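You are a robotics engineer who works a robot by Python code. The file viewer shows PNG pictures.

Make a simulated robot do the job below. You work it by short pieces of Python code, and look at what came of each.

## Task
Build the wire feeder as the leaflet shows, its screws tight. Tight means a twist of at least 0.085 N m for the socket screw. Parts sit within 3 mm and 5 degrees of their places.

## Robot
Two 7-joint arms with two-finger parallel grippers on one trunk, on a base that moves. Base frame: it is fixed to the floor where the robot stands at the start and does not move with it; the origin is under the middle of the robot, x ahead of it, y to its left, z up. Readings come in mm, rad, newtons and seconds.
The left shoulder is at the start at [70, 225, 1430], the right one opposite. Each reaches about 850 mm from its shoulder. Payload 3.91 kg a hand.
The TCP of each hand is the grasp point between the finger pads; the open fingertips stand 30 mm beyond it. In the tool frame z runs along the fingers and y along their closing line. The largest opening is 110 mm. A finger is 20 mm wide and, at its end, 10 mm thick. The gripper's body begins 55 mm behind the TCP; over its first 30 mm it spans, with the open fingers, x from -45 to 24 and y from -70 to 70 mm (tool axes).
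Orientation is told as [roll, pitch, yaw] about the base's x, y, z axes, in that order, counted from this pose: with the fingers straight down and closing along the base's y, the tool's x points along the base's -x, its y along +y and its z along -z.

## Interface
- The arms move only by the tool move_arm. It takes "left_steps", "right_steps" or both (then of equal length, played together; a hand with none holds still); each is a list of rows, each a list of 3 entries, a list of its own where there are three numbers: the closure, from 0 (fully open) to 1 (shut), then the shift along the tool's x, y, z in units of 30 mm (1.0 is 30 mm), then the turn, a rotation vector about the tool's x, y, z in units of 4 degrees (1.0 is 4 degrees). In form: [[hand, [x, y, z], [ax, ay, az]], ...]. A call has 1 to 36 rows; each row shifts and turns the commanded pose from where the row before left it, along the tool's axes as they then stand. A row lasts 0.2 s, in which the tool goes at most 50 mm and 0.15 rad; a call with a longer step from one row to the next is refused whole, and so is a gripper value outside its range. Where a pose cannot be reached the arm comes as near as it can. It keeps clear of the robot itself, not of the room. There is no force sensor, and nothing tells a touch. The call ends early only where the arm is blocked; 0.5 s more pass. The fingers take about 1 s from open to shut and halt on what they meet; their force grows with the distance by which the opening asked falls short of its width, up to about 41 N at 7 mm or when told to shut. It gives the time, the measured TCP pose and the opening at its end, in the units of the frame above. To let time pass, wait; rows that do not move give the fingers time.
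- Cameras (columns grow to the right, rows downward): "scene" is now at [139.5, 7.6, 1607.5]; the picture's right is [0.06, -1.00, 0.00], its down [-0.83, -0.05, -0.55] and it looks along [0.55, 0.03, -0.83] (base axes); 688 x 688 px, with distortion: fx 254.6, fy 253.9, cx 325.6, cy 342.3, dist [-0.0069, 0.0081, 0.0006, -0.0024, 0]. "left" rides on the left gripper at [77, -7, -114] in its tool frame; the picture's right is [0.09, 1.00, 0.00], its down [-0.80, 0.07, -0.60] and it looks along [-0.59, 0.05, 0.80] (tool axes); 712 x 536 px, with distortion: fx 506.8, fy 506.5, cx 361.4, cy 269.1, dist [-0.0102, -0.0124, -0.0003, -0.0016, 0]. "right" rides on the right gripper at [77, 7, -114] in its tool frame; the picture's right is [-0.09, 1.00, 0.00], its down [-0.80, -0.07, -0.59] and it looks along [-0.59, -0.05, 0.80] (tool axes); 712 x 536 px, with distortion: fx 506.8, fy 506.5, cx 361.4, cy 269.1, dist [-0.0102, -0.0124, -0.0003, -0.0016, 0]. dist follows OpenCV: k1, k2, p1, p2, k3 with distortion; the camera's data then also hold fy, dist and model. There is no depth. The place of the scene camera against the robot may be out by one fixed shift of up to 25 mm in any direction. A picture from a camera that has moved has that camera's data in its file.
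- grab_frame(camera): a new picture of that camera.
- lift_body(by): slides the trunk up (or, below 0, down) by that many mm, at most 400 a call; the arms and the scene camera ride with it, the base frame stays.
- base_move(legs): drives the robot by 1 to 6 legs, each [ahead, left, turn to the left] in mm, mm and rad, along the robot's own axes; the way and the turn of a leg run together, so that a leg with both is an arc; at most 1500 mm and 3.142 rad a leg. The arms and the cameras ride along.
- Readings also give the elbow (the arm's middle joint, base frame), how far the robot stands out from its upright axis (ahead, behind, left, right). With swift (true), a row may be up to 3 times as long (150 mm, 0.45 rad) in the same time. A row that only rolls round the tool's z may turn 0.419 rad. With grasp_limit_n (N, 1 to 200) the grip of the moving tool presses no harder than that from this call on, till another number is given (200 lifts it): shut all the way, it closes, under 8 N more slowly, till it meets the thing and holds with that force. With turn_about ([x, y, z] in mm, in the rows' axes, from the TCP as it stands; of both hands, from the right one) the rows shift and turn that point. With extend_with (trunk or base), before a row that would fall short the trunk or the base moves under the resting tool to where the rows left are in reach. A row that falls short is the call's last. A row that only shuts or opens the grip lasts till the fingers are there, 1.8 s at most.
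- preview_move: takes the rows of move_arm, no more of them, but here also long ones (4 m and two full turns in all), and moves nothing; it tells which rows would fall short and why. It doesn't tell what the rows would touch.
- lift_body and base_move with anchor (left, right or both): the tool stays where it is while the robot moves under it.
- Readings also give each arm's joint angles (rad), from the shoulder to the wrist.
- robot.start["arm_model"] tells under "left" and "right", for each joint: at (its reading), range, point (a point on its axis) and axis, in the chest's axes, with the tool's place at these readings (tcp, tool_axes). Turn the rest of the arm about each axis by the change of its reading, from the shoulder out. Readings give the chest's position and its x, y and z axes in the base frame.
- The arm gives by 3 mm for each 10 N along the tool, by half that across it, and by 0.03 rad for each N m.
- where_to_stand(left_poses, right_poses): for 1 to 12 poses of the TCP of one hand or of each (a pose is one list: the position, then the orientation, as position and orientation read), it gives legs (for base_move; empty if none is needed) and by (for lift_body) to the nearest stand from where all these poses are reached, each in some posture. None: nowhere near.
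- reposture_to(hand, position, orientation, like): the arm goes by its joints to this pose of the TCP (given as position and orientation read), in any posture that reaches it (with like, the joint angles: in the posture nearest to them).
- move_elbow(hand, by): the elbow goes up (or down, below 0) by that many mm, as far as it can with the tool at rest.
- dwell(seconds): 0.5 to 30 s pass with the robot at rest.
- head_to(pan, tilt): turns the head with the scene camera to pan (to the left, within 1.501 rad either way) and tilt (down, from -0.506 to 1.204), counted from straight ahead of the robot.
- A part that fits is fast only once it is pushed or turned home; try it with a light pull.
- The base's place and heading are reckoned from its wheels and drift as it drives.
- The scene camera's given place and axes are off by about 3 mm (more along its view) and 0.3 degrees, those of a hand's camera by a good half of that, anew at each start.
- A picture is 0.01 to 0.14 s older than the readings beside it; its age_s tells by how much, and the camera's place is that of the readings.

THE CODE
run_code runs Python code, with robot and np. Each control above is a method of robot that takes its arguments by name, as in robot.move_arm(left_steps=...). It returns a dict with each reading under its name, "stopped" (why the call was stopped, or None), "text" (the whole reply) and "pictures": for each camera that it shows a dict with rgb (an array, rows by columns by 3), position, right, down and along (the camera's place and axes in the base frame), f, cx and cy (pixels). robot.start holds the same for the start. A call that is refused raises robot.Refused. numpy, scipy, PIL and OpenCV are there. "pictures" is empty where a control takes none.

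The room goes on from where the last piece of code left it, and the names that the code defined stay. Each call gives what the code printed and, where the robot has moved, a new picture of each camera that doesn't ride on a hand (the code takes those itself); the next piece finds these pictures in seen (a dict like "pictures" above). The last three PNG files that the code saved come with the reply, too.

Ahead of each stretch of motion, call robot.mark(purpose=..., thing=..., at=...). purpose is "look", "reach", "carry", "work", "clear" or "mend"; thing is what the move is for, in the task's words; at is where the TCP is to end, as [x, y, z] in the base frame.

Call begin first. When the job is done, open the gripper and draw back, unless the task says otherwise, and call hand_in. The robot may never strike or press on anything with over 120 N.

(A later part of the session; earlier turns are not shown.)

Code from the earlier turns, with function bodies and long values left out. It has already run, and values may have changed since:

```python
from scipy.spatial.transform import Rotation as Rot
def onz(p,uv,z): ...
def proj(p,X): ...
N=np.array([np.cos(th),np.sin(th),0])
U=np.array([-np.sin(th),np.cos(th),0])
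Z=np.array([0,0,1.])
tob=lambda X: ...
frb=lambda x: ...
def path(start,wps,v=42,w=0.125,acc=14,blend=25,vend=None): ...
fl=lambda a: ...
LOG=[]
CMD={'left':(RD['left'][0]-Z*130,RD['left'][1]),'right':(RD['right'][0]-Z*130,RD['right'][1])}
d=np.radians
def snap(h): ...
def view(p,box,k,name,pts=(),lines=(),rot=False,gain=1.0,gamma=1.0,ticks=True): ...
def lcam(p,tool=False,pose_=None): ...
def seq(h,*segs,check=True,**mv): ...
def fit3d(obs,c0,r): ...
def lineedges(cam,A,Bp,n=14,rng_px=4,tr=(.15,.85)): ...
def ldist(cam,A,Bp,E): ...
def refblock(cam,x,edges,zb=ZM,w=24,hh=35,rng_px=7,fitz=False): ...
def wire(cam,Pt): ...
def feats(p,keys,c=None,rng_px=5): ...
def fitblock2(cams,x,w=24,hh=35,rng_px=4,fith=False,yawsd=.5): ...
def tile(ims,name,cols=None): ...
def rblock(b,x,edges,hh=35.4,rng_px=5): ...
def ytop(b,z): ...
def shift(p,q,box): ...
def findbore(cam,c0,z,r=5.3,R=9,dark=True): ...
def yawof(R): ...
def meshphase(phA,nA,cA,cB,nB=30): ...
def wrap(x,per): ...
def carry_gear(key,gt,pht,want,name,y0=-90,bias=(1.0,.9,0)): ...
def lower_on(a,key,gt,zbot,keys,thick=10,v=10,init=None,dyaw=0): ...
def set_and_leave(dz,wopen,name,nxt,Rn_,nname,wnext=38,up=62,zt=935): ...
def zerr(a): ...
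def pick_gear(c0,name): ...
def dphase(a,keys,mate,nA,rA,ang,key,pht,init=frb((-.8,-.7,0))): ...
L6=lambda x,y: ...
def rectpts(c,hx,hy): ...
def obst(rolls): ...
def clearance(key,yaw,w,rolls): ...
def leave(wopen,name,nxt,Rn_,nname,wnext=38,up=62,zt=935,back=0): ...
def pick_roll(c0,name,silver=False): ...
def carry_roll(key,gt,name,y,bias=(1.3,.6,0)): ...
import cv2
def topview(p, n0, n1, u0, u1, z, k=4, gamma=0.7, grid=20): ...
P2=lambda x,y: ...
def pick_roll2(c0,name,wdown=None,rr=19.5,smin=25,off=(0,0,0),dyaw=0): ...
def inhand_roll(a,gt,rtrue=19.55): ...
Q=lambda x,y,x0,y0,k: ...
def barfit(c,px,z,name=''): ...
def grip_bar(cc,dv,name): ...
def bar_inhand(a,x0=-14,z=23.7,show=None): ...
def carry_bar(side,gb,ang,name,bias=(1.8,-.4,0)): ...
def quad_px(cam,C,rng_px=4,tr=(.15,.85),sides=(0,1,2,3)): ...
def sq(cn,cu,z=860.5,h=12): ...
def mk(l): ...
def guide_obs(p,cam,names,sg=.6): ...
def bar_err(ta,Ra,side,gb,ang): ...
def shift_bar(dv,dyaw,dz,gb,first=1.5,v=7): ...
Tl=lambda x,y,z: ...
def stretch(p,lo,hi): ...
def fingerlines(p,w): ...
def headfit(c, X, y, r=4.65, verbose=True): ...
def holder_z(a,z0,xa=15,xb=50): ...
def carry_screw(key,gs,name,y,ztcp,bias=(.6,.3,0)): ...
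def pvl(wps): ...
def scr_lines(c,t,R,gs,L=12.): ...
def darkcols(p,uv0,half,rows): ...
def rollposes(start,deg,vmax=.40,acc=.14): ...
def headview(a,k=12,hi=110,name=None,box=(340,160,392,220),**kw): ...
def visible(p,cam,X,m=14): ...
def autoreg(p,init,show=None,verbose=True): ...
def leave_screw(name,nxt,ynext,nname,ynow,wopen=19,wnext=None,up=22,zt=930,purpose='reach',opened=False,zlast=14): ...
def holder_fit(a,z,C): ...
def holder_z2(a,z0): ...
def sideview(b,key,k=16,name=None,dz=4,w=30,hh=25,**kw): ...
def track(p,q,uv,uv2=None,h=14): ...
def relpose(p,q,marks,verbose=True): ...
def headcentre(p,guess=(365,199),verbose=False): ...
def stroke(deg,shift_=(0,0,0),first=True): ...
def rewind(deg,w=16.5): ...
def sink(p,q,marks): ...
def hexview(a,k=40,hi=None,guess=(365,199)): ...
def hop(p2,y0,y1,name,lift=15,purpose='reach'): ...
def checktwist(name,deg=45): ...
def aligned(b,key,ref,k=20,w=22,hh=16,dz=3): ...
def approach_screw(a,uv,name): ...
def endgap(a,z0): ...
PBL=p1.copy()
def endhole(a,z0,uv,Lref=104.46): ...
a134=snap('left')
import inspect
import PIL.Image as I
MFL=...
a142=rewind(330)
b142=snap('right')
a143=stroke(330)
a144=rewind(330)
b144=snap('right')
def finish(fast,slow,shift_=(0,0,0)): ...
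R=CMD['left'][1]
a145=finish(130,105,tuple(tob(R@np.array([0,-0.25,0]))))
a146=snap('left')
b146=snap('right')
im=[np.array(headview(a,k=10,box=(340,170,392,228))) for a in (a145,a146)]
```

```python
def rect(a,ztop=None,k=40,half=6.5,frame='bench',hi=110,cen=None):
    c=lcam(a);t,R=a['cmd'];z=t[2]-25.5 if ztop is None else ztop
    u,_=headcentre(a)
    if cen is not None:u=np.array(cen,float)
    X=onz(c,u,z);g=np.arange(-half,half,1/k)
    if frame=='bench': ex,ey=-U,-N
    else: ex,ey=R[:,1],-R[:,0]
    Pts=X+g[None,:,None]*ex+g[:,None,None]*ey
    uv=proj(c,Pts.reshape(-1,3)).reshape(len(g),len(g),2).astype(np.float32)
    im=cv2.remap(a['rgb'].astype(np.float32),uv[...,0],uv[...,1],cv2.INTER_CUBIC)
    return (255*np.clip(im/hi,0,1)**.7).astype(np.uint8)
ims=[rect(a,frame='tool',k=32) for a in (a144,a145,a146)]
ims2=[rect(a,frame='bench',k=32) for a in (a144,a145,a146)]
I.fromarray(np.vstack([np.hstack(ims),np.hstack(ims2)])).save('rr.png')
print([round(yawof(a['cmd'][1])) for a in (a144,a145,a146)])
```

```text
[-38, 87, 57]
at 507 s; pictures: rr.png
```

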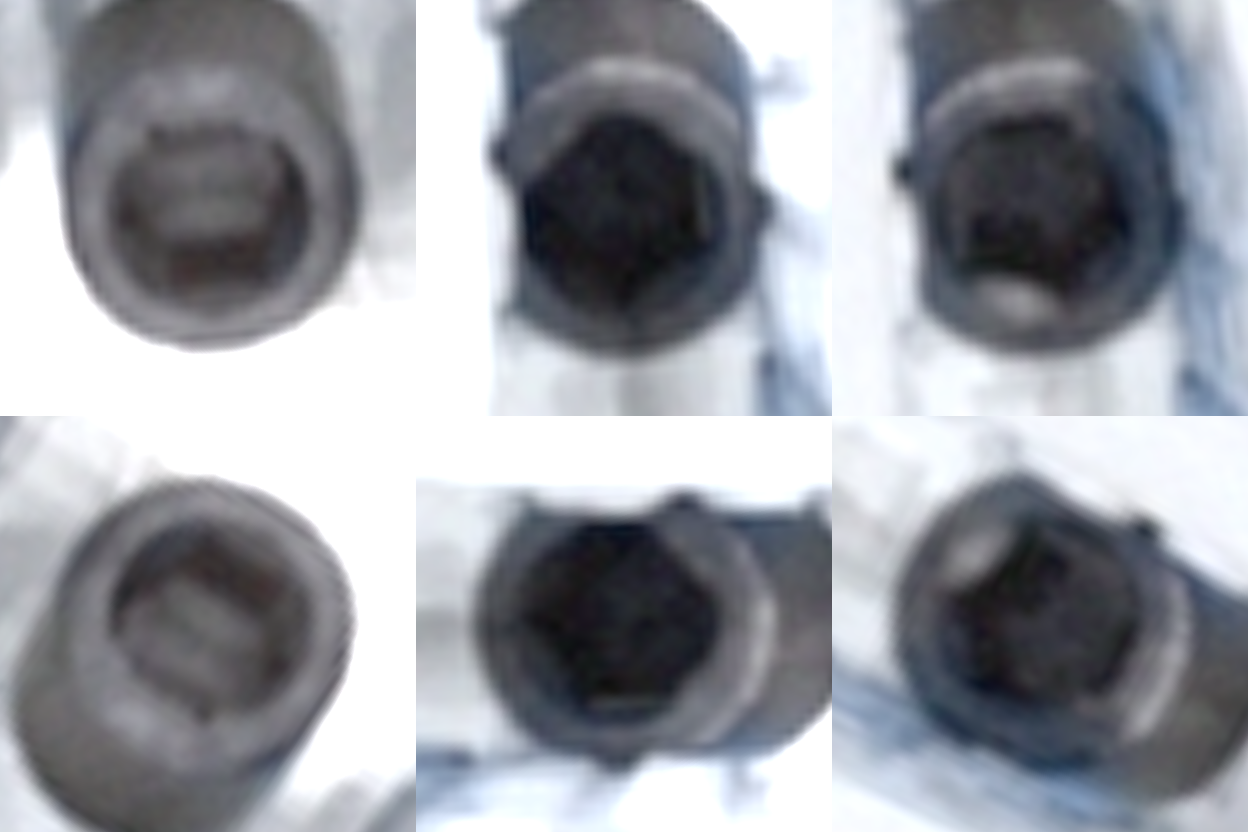

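```python
def rr(ids,name,k=24,hi=110):
    ims=[]
    for i in ids:
        try: im=rect(LOG[i],k=k,hi=hi).copy()
        except Exception as e: im=np.zeros((13*k,13*k,3),np.uint8)
        cv2.putText(im,'%d y%d'%(i,round(yawof(LOG[i]['cmd'][1]))),(4,18),0,.6,(255,0,0),2);ims.append(im)
    while len(ims)%4: ims.append(np.zeros_like(ims[0]))
    I.fromarray(np.vstack([np.hstack(ims[j:j+4]) for j in range(0,len(ims),4)])).save(name)
rr([194,195,197,198,200,202,204,205,208],'r1.png')
rr([222,224,225,226,227,229,230,231],'r2.png')
```

```text
at 507 s; pictures: r1.png, r2.png
```

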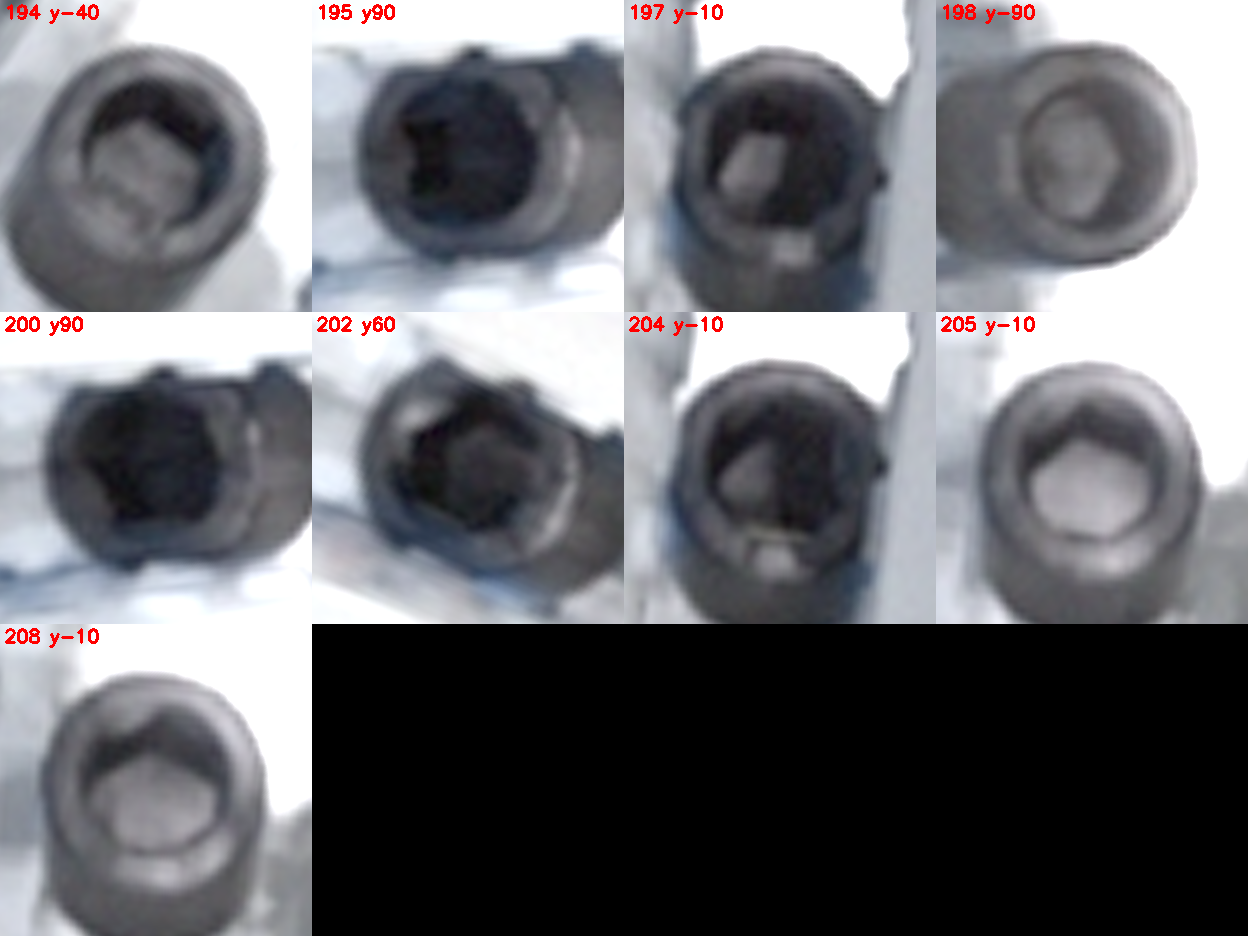

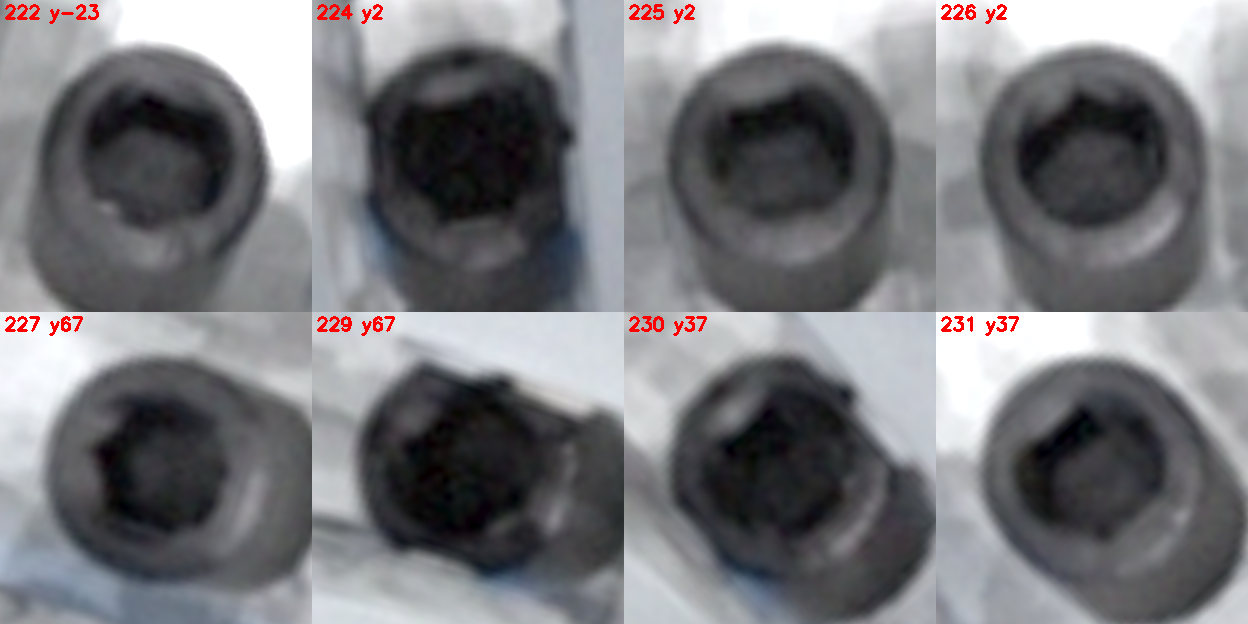

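```python
seq('left',('r',rollposes(CMD['left'],45,acc=.08,vmax=.2)))
a147=snap('left');headcentre(a147,verbose=True)
rr([a144['id'],a145['id'],a146['id'],a147['id']],'r1.png')
```

```text
left n 6 t 508.3 cmd [556.76 115.21 897.8 ] err [ 0.38  1.39 -1.7 ] [ 0.1   0.08 -0.14] w 8.2 q [ 1.76  0.56 -2.2   2.12 -1.03 -0.13 -2.5 ] cz 1272.8
 cam 271 left vs cmd (bench) [ 0.28  2.56 -0.  ] [ 0.12  0.01 -0.12]
   head [ 1.74  0.   25.5 ] 0.0451763917149508 r 4.613233472682215
at 508 s; pictures: scene, r1.png
```

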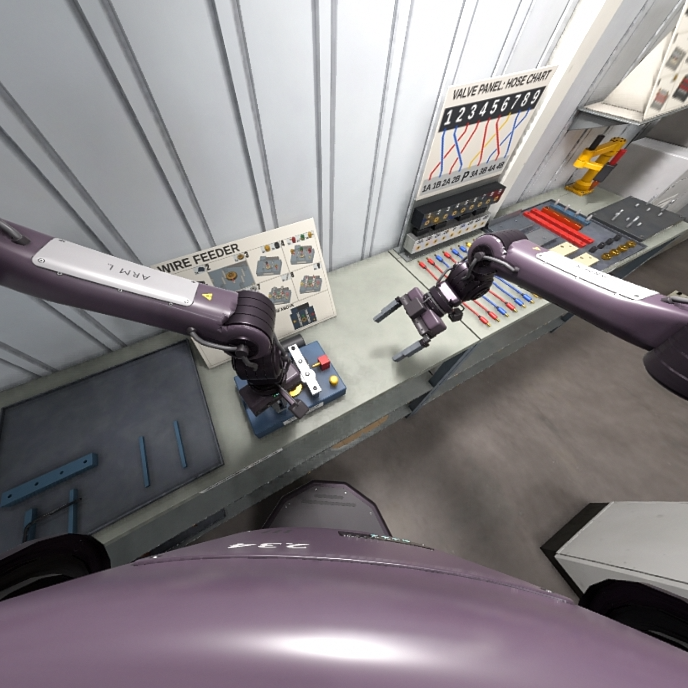

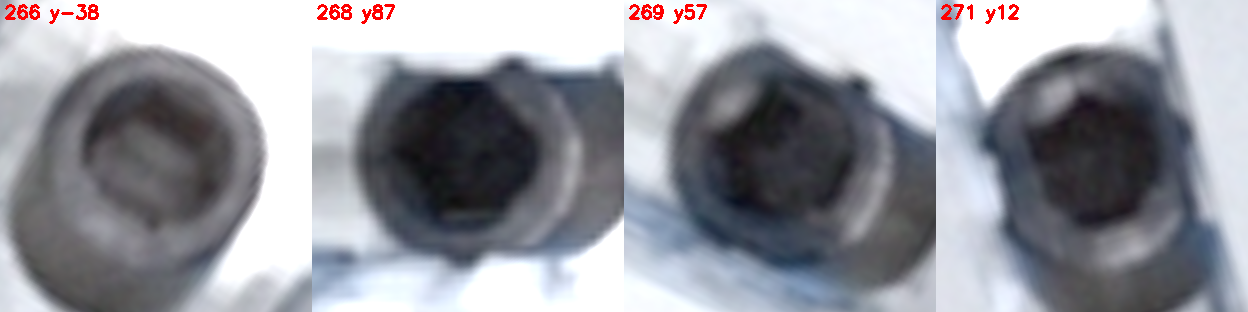

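```python
p1=CMD['left'][0]
robot.mark(purpose='clear',thing='socket screw (left bar, front)',at=fl(p1+Z*9))
seq('left',('g',17))
a148=snap('left')
ps=hop(PBL+frb((0.3,0.5,0)),-348,-28,'socket screw (left bar, rear)')
for p,R in ps: print(np.round(tob(p),1),round(yawof(R)))
r=seq('left',('r',ps),swift=True)
a149=snap('left');b149=snap('right')
u,hc=headcentre(a149,verbose=True)
rr([a146['id'],a147['id'],a148['id'],a149['id']],'r1.png')
view(a149,(0,0,712,536),2,'a149.png')
view(b149,(300,150,560,300),5,'b149.png',rot=True)
```

```text
left n 1 t 509.0 cmd [556.76 115.21 897.8 ] err [ 1.17  1.87 -1.1 ] [ 0.1   0.08 -0.25] w 17.0 q [ 1.76  0.56 -2.2   2.12 -1.03 -0.13 -2.5 ] cz 1272.8
 cam 272 left vs cmd (bench) [ 0.89  1.08 -0.9 ] [ 0.07  0.08 -0.12]
[556.8 115.2 900.8] 12
[556.8 115.2 906.8] 12
[556.8 115.2 911.8] 18
[558.7 115.3 912.8] 31
[564.  115.4 912.8] 50
[571.9 115.5 912.8] 68
[582.  115.8 912.8] 87
[593.7 116.  912.8] 106
[606.5 116.3 912.8] 125
[619.9 116.6 912.8] 144
[633.3 116.9 912.8] 163
[646.3 117.2 912.8] -179
[658.2 117.5 912.8] -160
[668.5 117.7 912.8] -141
[676.8 117.9 912.8] -122
[682.5 118.  912.8] -103
[685.  118.1 912.7] -84
[685.  118.1 910.1] -66
[685.  118.1 905.3] -47
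[685.  118.1 900.7] -34
[685.  118.1 898.6] -28
left n 21 t 513.6 cmd [685.04 118.09 898.64] err [ 2.37  0.27 -1.14] [0.09 0.41 0.04] w 17.0 q [ 1.42  0.77 -1.75  1.72 -1.31 -0.14  2.57] cz 1277.1
 cam 273 left vs cmd (bench) [ 1.7   0.75 -0.64] [0.01 0.16 0.06]
 cam 274 right vs cmd (bench) [ 0.08 -1.11 -0.2 ] [ 0.06  0.12 -0.2 ]
   head [ 0.4 -1.1 25.5] 0.03856256194508978 r 4.844381677484357
at 514 s; pictures: scene, r1.png, a149.png, b149.png
```

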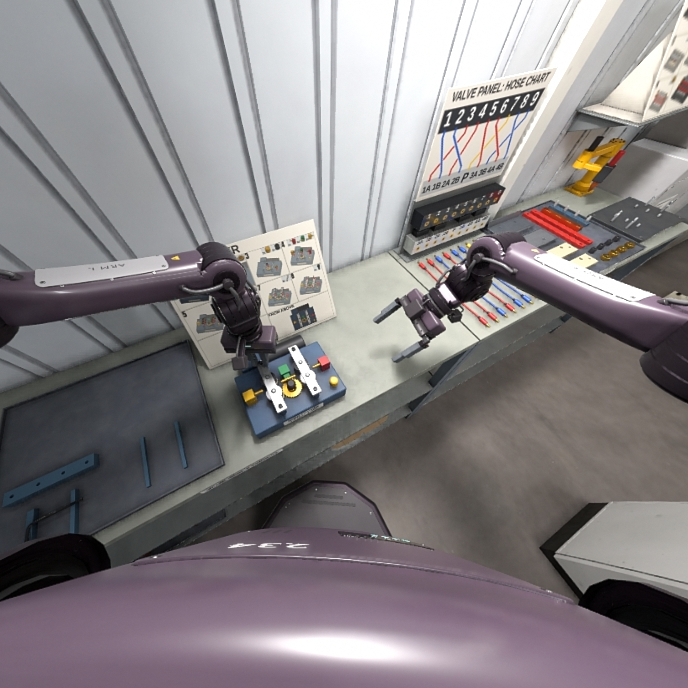

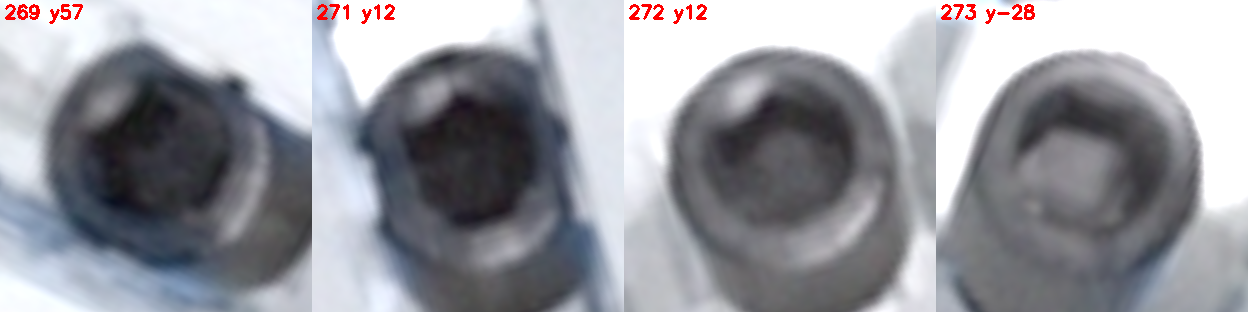

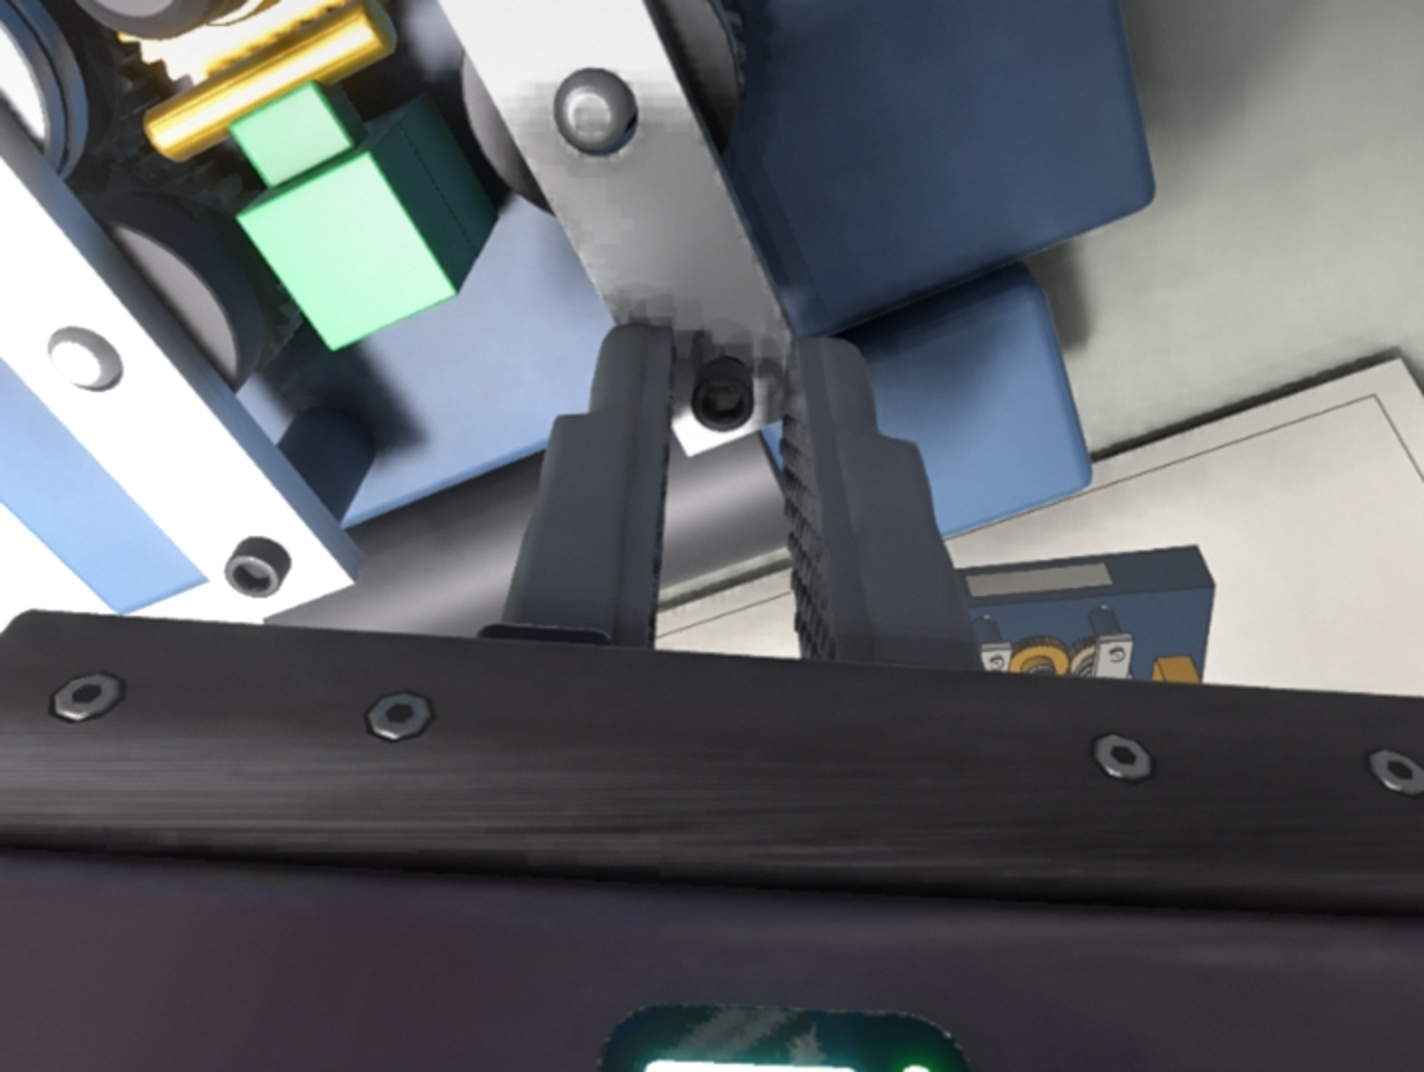

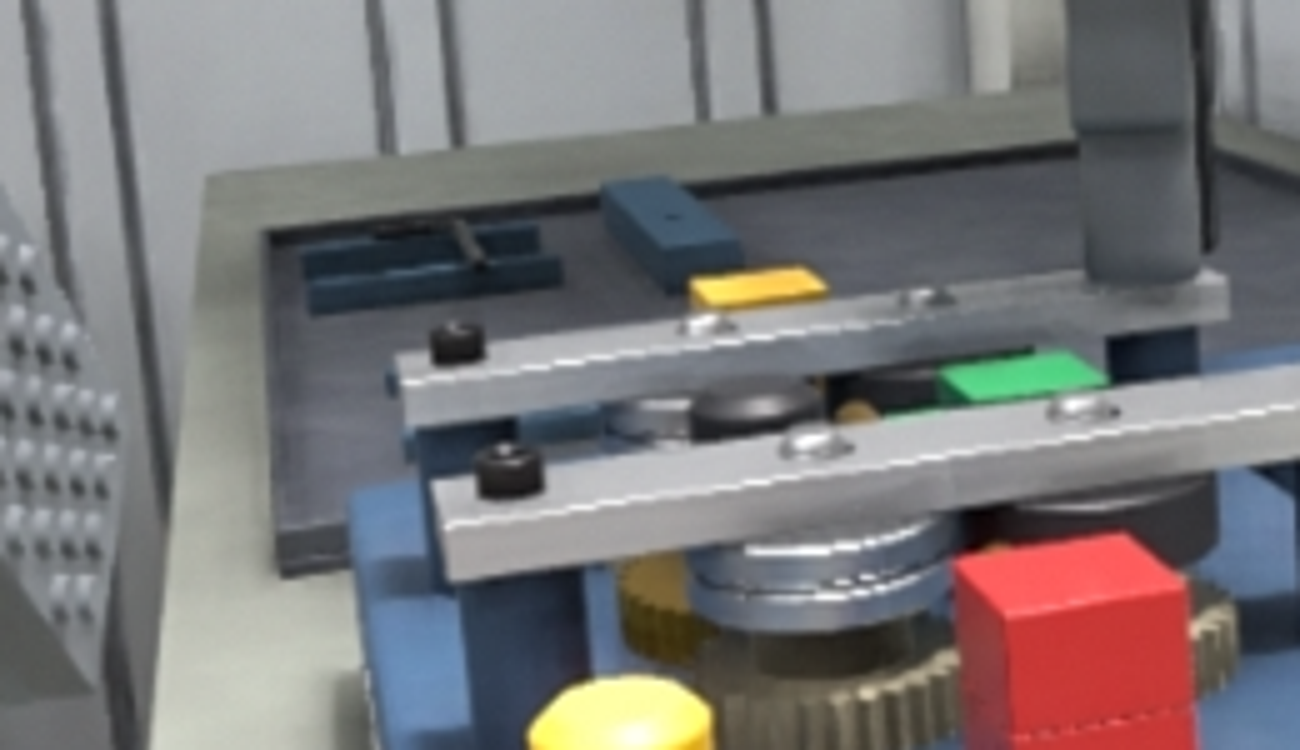

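```python
R=CMD['left'][1]
sh=tob(R@np.array([-0.4,-0.8,0]));print(sh)
robot.mark(purpose='work',thing='socket screw (left bar, rear)',at=fl(CMD['left'][0]+frb(sh)))
a149['cam']=lcam(a149);a149['act']=a149['cmd']
MBL=[(P2(238,218),850),(P2(333,349),850),(P2(457,293),850),(P2(370,152),850),(P2(316,82),850),(P2(255,570),869),(P2(357,582),864),(P2(82,358),867),(P2(592,112),867),(P2(1152,195),825),(P2(1090,480),825),(P2(1198,547),810),(P2(1398,358),790),(P2(160,140),845)]
a150=stroke(318,tuple(sh));headcentre(a150,verbose=True)
a151=rewind(328);b151=snap('right')
u,hc=headcentre(a151,verbose=True)
rr([a149['id'],a150['id'],a151['id']],'r1.png')
im=[np.array(sideview(b,'pBL',k=10,w=26,hh=18)) for b in (b149,b151)]
I.fromarray(np.hstack(im)).save('ss.png')
view(a151,(0,0,712,536),2,'a151.png')
```

```text
[-0.02 -0.89  0.  ]
left n 18 t 518.0 cmd [685.02 117.19 898.64] err [ 1.45  0.85 -2.24] [ 0.24  0.24 -0.13] w 8.5 q [ 1.82  0.63 -2.29  1.79 -0.98  0.08 -2.81] cz 1271.4
 cam 275 left vs cmd (bench) [ 1.71  0.45 -1.24] [ 0.18 -0.02  0.04]
   head [ 0.94  0.27 25.5 ] 0.046324095703456525 r 4.510099189402244
left n 18 t 522.4 cmd [685.02 117.19 898.64] err [ 0.53  1.06 -1.54] [ 0.14  0.07 -0.28] w 16.2 q [ 1.45  0.77 -1.76  1.73 -1.31 -0.13  2.75] cz 1272.0
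 cam 276 left vs cmd (bench) [ 1.38 -0.03 -0.34] [ 0.24 -0.04 -0.08]
 cam 277 right vs cmd (bench) [ 0.08 -1.11 -0.3 ] [ 0.06  0.13 -0.19]
   head [ 1.38  0.13 25.5 ] 0.04209295961146964 r 4.776302199465052
at 522 s; pictures: scene, r1.png, ss.png, a151.png
```

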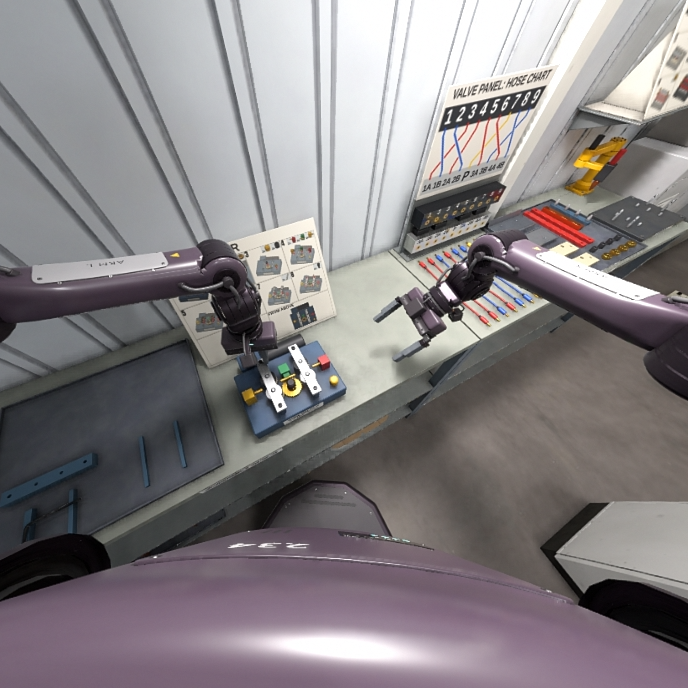

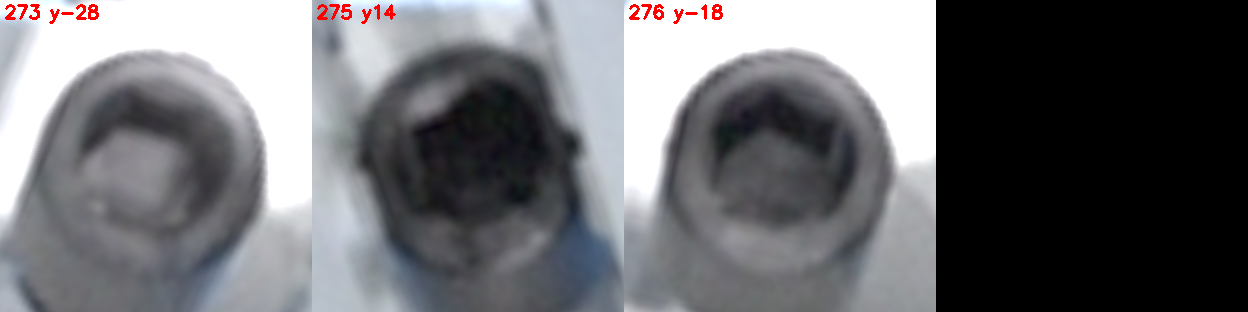

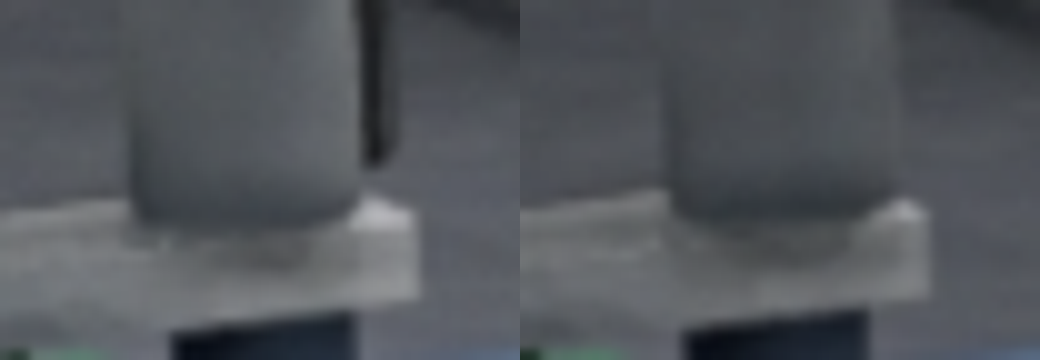

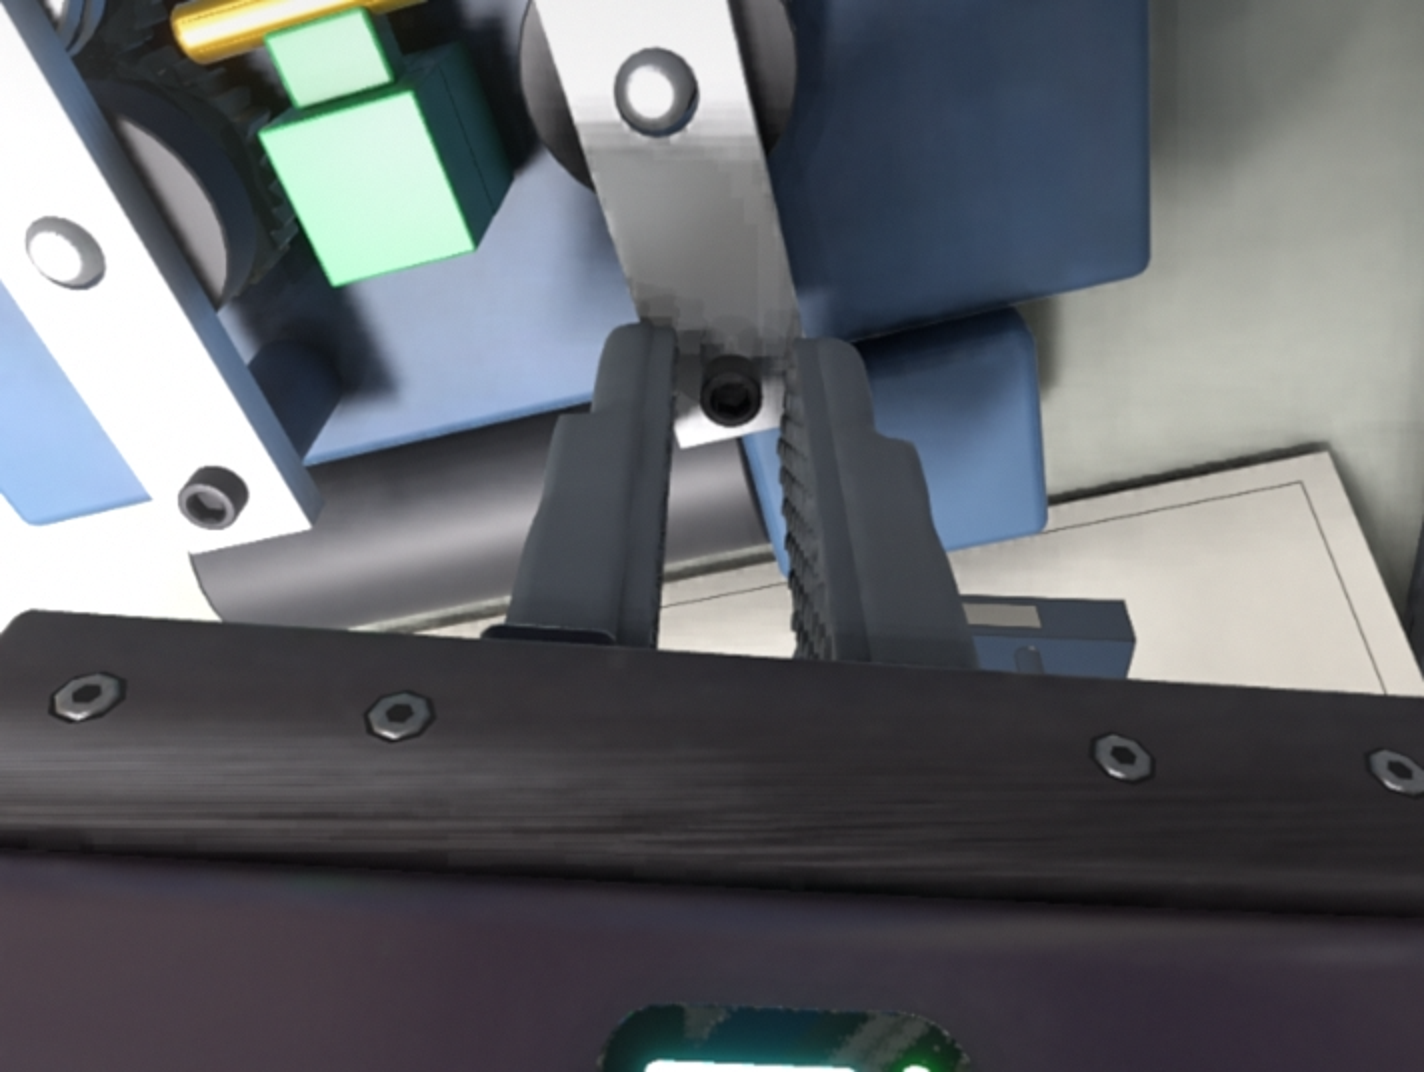

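```python
a151['cam']=lcam(a151);a151['act']=a151['cmd']
MBL=[(P2(260,133),850),(P2(335,286),850),(P2(473,250),850),(P2(412,90),850),(P2(268,38),850),(P2(211,498),869),(P2(311,527),864),(P2(62,252),867),(P2(654,92),867),(P2(1146,268),825),(P2(1044,527),825),(P2(1126,601),810),(P2(1327,450),790),(P2(1302,483),795),(P2(190,553),864)]
a152=stroke(328,(0,0,-0.2));headcentre(a152,verbose=True)
a153=rewind(328)
u,hc=headcentre(a153,verbose=True)
s=sink(a151,a153,MBL)
if 0.4<s<1.5 and abs(hc[1])<1.2:
    R=CMD['left'][1]
    sh=tob(R@np.array([0,0.5*hc[1],0]))+np.array([0,0,-0.5])
    a154=stroke(328,tuple(sh));headcentre(a154,verbose=True)
    a155=rewind(328);b155=snap('right')
    u,hc=headcentre(a155,verbose=True)
    s=sink(a151,a155,MBL)
    rr([a152['id'],a153['id'],a154['id'],a155['id']],'r1.png')
    im=[np.array(sideview(b,'pBL',k=10,w=26,hh=18)) for b in (b151,b155)]
    I.fromarray(np.hstack(im)).save('ss.png')
```

```text
left n 19 t 527.4 cmd [685.02 117.19 898.44] err [ 0.65  1.63 -2.84] [ 0.21 -0.13 -0.08] w 8.4 q [ 1.82  0.63 -2.29  1.79 -0.97  0.07 -2.81] cz 1273.0
 cam 278 left vs cmd (bench) [ 0.59  1.23 -1.94] [ 0.21 -0.04 -0.08]
   head [ 0.76  0.28 25.5 ] 0.07881887423117995 r 4.518265609757169
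left n 18 t 532.6 cmd [685.02 117.19 898.44] err [ 1.51  1.29 -1.94] [ 0.02  0.05 -0.39] w 16.4 q [ 1.43  0.77 -1.75  1.73 -1.31 -0.15  2.74] cz 1275.1
 cam 279 left vs cmd (bench) [ 0.24  0.53 -1.44] [-0.02  0.03 -0.35]
   head [ 1.08  0.38 25.5 ] 0.0008606169981151268 r 4.779695459001751
  rel [-0.49  0.01 -0.69] [-0.21  0.02 -0.08] 15 res 0.08417286642910542
  head in tool [ 1.08  0.38 25.5 ] apparent move [ 0.53 -0.02] sunk 0.9657572977603188 hand dz -0.6878559898526988
left n 19 t 537.8 cmd [685.08 117.38 897.94] err [ 1.48  1.01 -2.04] [-0.05  0.22 -0.42] w 8.3 q [ 1.85  0.62 -2.33  1.8  -0.95  0.09 -2.81] cz 1271.1
 cam 280 left vs cmd (bench) [ 0.72  1.43 -1.44] [ 0.    0.06 -0.31]
   head [ 1.07  0.18 25.5 ] 0.03848162616292594 r 4.3692054533827855
left n 18 t 543.1 cmd [685.08 117.38 897.94] err [ 1.07  0.35 -0.44] [ 0.38  0.06 -0.16] w 16.4 q [ 1.4   0.77 -1.7   1.73 -1.34 -0.16  2.74] cz 1273.6
 cam 281 left vs cmd (bench) [0.2  1.83 1.16] [ 0.25 -0.05 -0.13]
 cam 282 right vs cmd (bench) [ 0.11 -1.2  -0.3 ] [ 0.06  0.14 -0.2 ]
   head [ 2.54  0.33 25.5 ] 0.005109719540641766 r 4.696662657627845
  rel [-0.44 -0.26  0.72] [ 0.05 -0.02  0.11] 15 res 0.0722863511741887
  head in tool [ 2.54  0.33 25.5 ] apparent move [ 1.11 -0.13] sunk 2.0314490256297875 hand dz 0.7188091497679869
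at 543 s; pictures: scene, r1.png, ss.png
```

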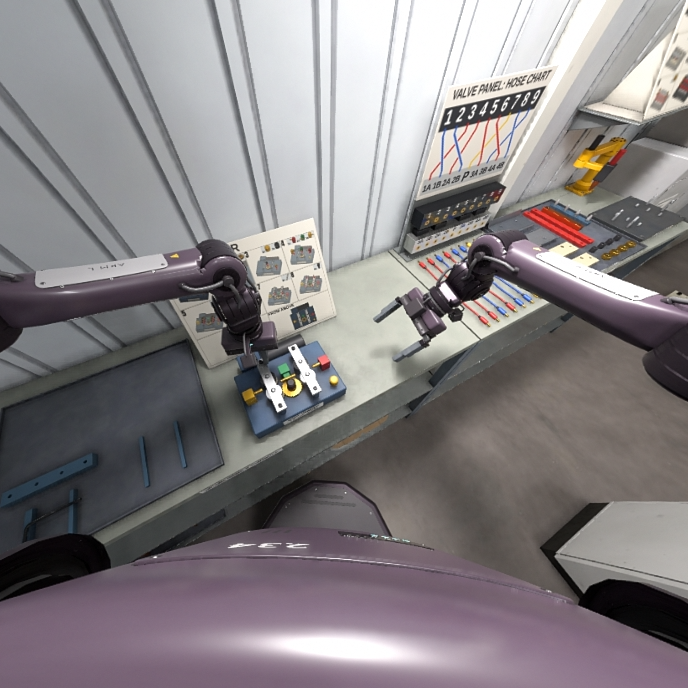

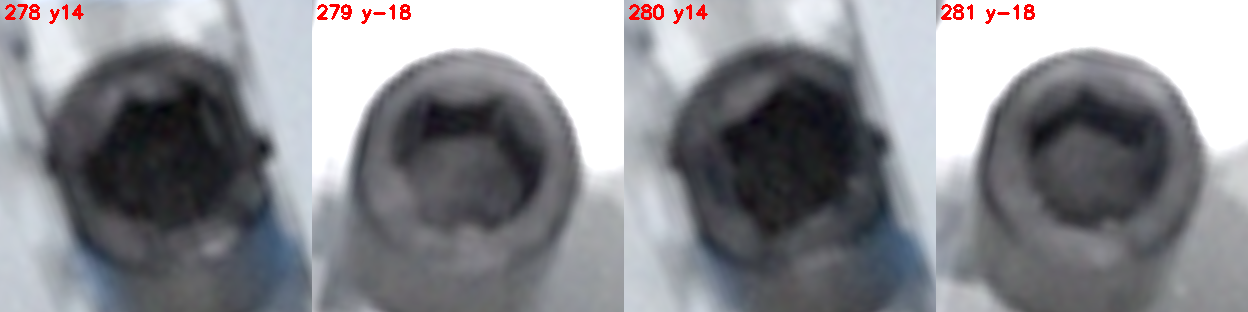

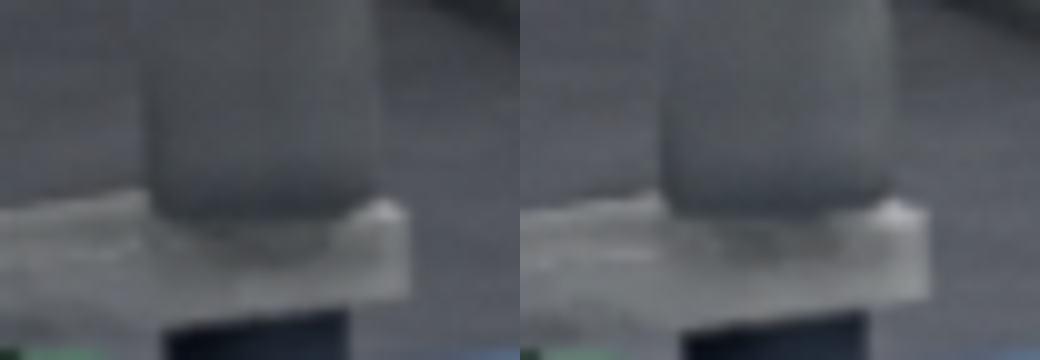

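```python
R=CMD['left'][1]
sh=tob(R@np.array([0,0.2,0]))+np.array([0,0,-0.5])
a156=stroke(328,tuple(sh));headcentre(a156,verbose=True)
a157=rewind(328);b157=snap('right')
u,hc=headcentre(a157,verbose=True)
s=sink(a151,a157,MBL)
rr([a155['id'],a156['id'],a157['id']],'r1.png')
im=[np.array(sideview(b,'pBL',k=10,w=26,hh=18)) for b in (b155,b157)]
I.fromarray(np.hstack(im)).save('ss.png')
```

```text
left n 19 t 547.7 cmd [685.14 117.57 897.44] err [ 1.57  2.56 -1.34] [-0.   -0.24 -0.31] w 8.2 q [ 1.83  0.62 -2.31  1.79 -0.95  0.08 -2.81] cz 1273.8
 cam 283 left vs cmd (bench) [-0.03  0.16 -0.44] [ 0.18 -0.29 -0.24]
   head [ 2.48  0.01 25.5 ] 0.04334778463418143 r 4.584366693208428
left n 18 t 552.1 cmd [685.14 117.57 897.44] err [1.51 0.85 1.26] [ 0.14  0.07 -0.16] w 16.4 q [ 1.38  0.77 -1.69  1.72 -1.34 -0.17  2.73] cz 1277.3
 cam 284 left vs cmd (bench) [0.4  0.57 1.46] [ 0.1  -0.   -0.13]
 cam 285 right vs cmd (bench) [ 0.08 -1.11 -0.5 ] [ 0.07  0.15 -0.18]
   head [ 2.49 -0.45 25.5 ] 0.03975059193909036 r 4.759097862163111
  rel [-0.14  0.58 -0.29] [-0.07  0.07 -0.15] 15 res 0.07140596702387257
  head in tool [ 2.49 -0.45 25.5 ] apparent move [ 1.6  -0.12] sunk 2.9356303482003625 hand dz -0.2900414451766178
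at 552 s; pictures: scene, r1.png, ss.png
```

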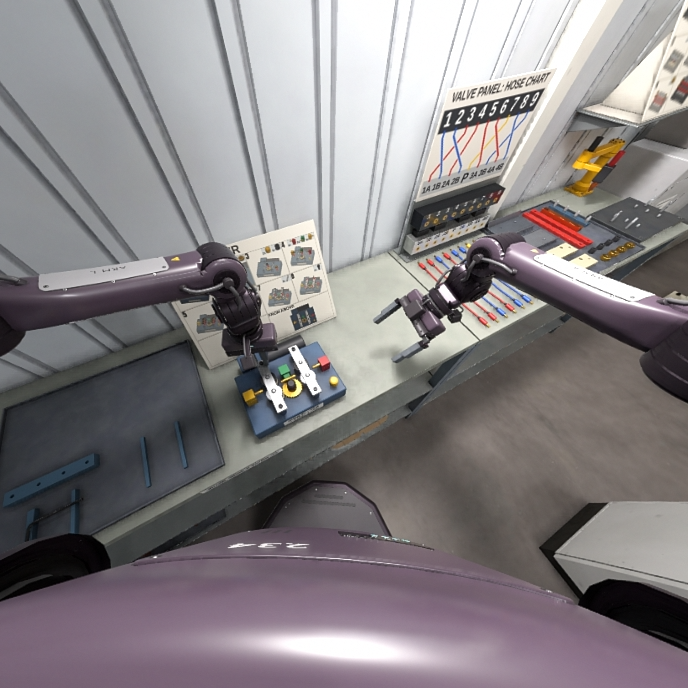

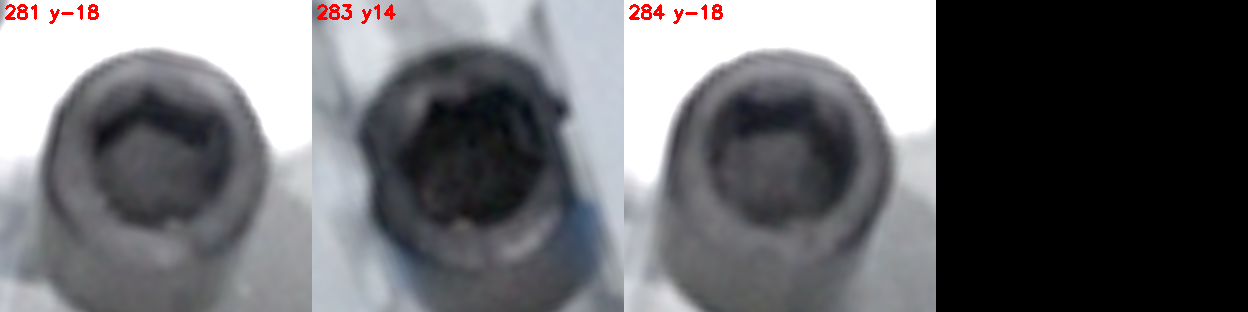

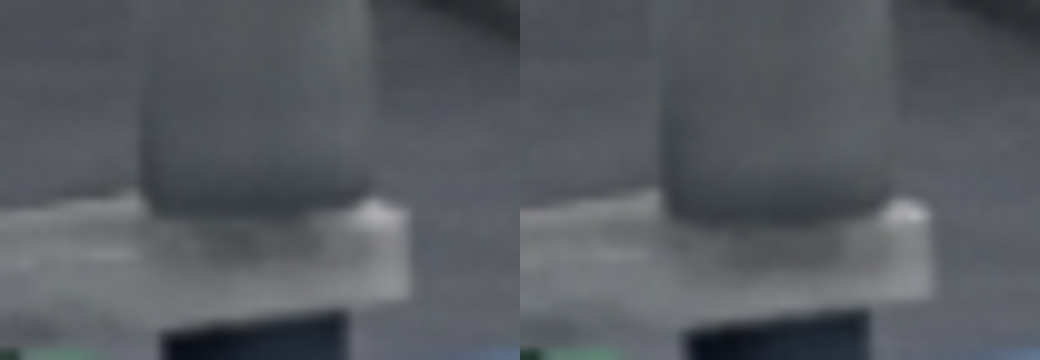

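```python
R=CMD['left'][1]
a158=finish(175,108,tuple(tob(R@np.array([0.2,-0.2,0]))+np.array([0,0,-0.5])));headcentre(a158,verbose=True)
print(yawof(CMD['left'][1]))
ims=[rect(a,frame='tool',k=32) for a in (a157,a158)]
ims2=[rect(a,frame='bench',k=32) for a in (a157,a158)]
I.fromarray(np.vstack([np.hstack(ims),np.hstack(ims2)])).save('rr.png')
```

```text
[0.14 0.28 0.4  0.4  0.4  0.4  0.4  0.4  0.28 0.17 0.17 0.17 0.17 0.17 0.17 0.17 0.17 0.17 0.17 0.13 0.01]
left n 23 t 557.2 cmd [684.89 117.44 896.94] err [ 0.44  0.85 -0.74] [-0.06  0.24  0.13] w 8.5 q [ 1.77  0.65 -2.24  1.78 -1.    0.05 -2.05] cz 1276.4
 cam 286 left vs cmd (bench) [ 1.21 -0.21 -0.44] [-0.01  0.33  0.06]
   head [ 0.22  0.06 25.5 ] 0.06600089372658013 r 4.2987377803307325
59.00000000000007
at 557 s; pictures: scene, rr.png
```

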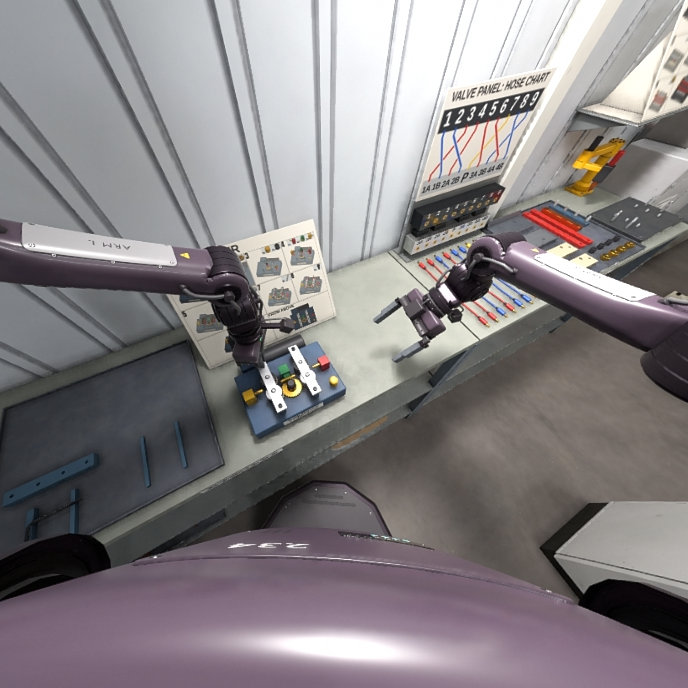

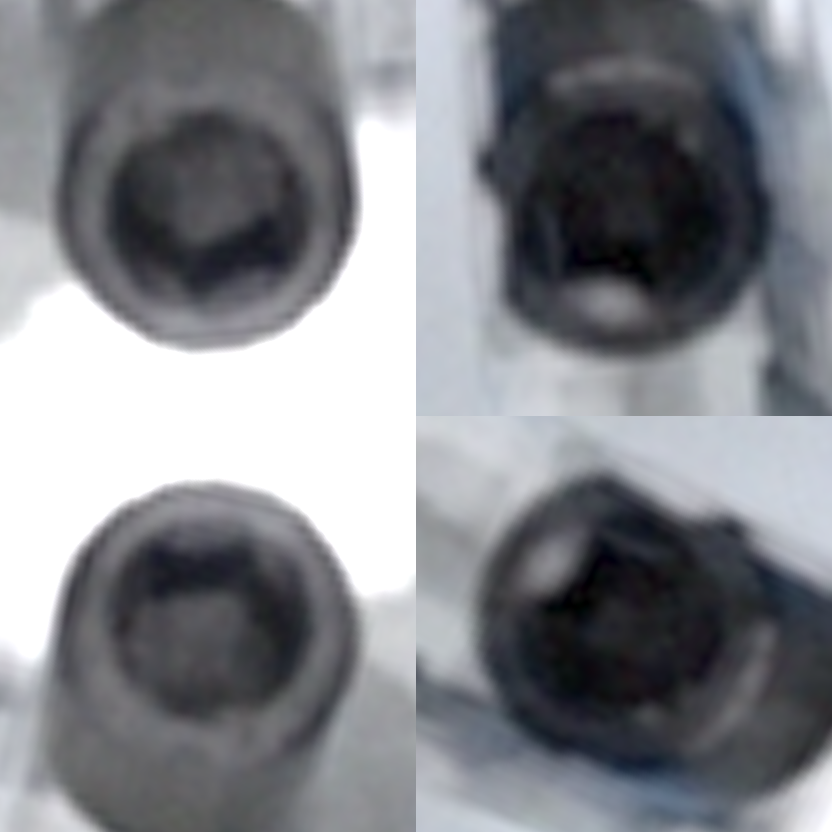

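```python
seq('left',('r',rollposes(CMD['left'],45,acc=.08,vmax=.2)))
a159=snap('left');headcentre(a159,verbose=True)
ims=[rect(a,frame='tool',k=32,hi=70) for a in (a158,a159)]
ims2=[rect(a,frame='bench',k=32,hi=70) for a in (a158,a159)]
I.fromarray(np.vstack([np.hstack(ims),np.hstack(ims2)])).save('rr.png')
```

```text
left n 6 t 558.7 cmd [684.89 117.44 896.94] err [ 0.12  1.79 -1.54] [0.19 0.17 0.09] w 8.4 q [ 1.8   0.63 -2.29  1.78 -0.97  0.07 -2.82] cz 1278.1
 cam 287 left vs cmd (bench) [ 1.23  0.42 -0.94] [0.13 0.08 0.05]
   head [ 1.4   0.01 25.5 ] 0.03827710201322709 r 4.457775825811839
at 559 s; pictures: scene, rr.png
```

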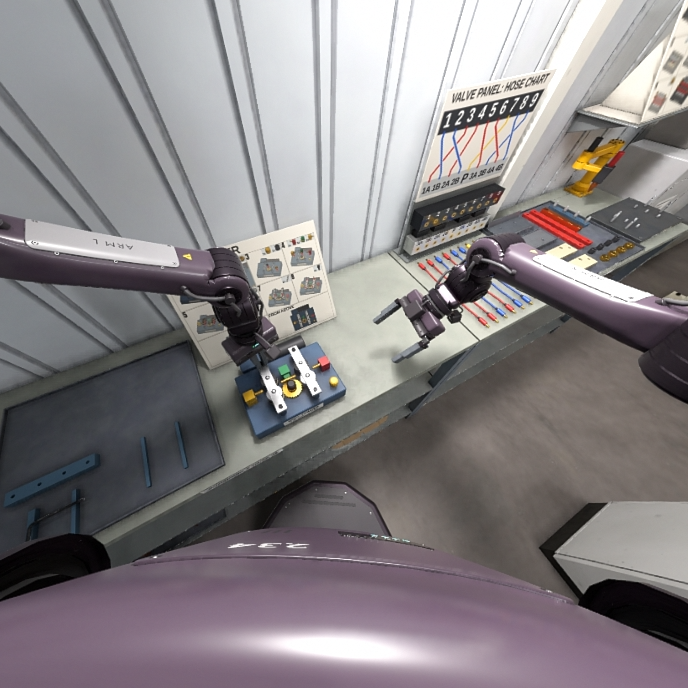

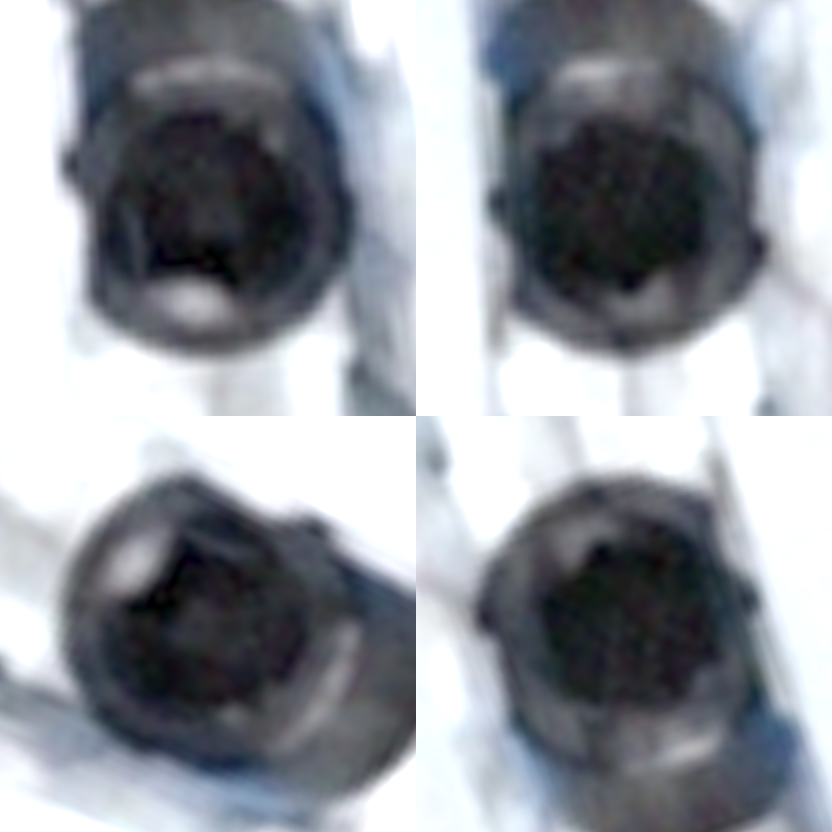

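```python
p1,R=CMD['left']
end=frb((555,80,1030))
robot.mark(purpose='clear',thing='socket screw (left bar, rear)',at=fl(end))
seq('left',('g',19))
a160=snap('left')
ims2=[rect(a,frame='bench',k=32,hi=80) for a in (a158,a159,a160)]
I.fromarray(np.hstack(ims2)).save('rr.png')
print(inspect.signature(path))
print(tob(end))
```

```text
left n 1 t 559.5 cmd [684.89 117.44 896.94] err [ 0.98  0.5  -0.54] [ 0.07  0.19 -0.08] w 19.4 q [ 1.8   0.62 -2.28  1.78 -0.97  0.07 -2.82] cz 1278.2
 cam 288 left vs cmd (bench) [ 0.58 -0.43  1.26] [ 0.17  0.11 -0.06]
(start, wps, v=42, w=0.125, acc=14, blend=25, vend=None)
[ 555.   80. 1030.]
at 560 s; pictures: scene, rr.png
```

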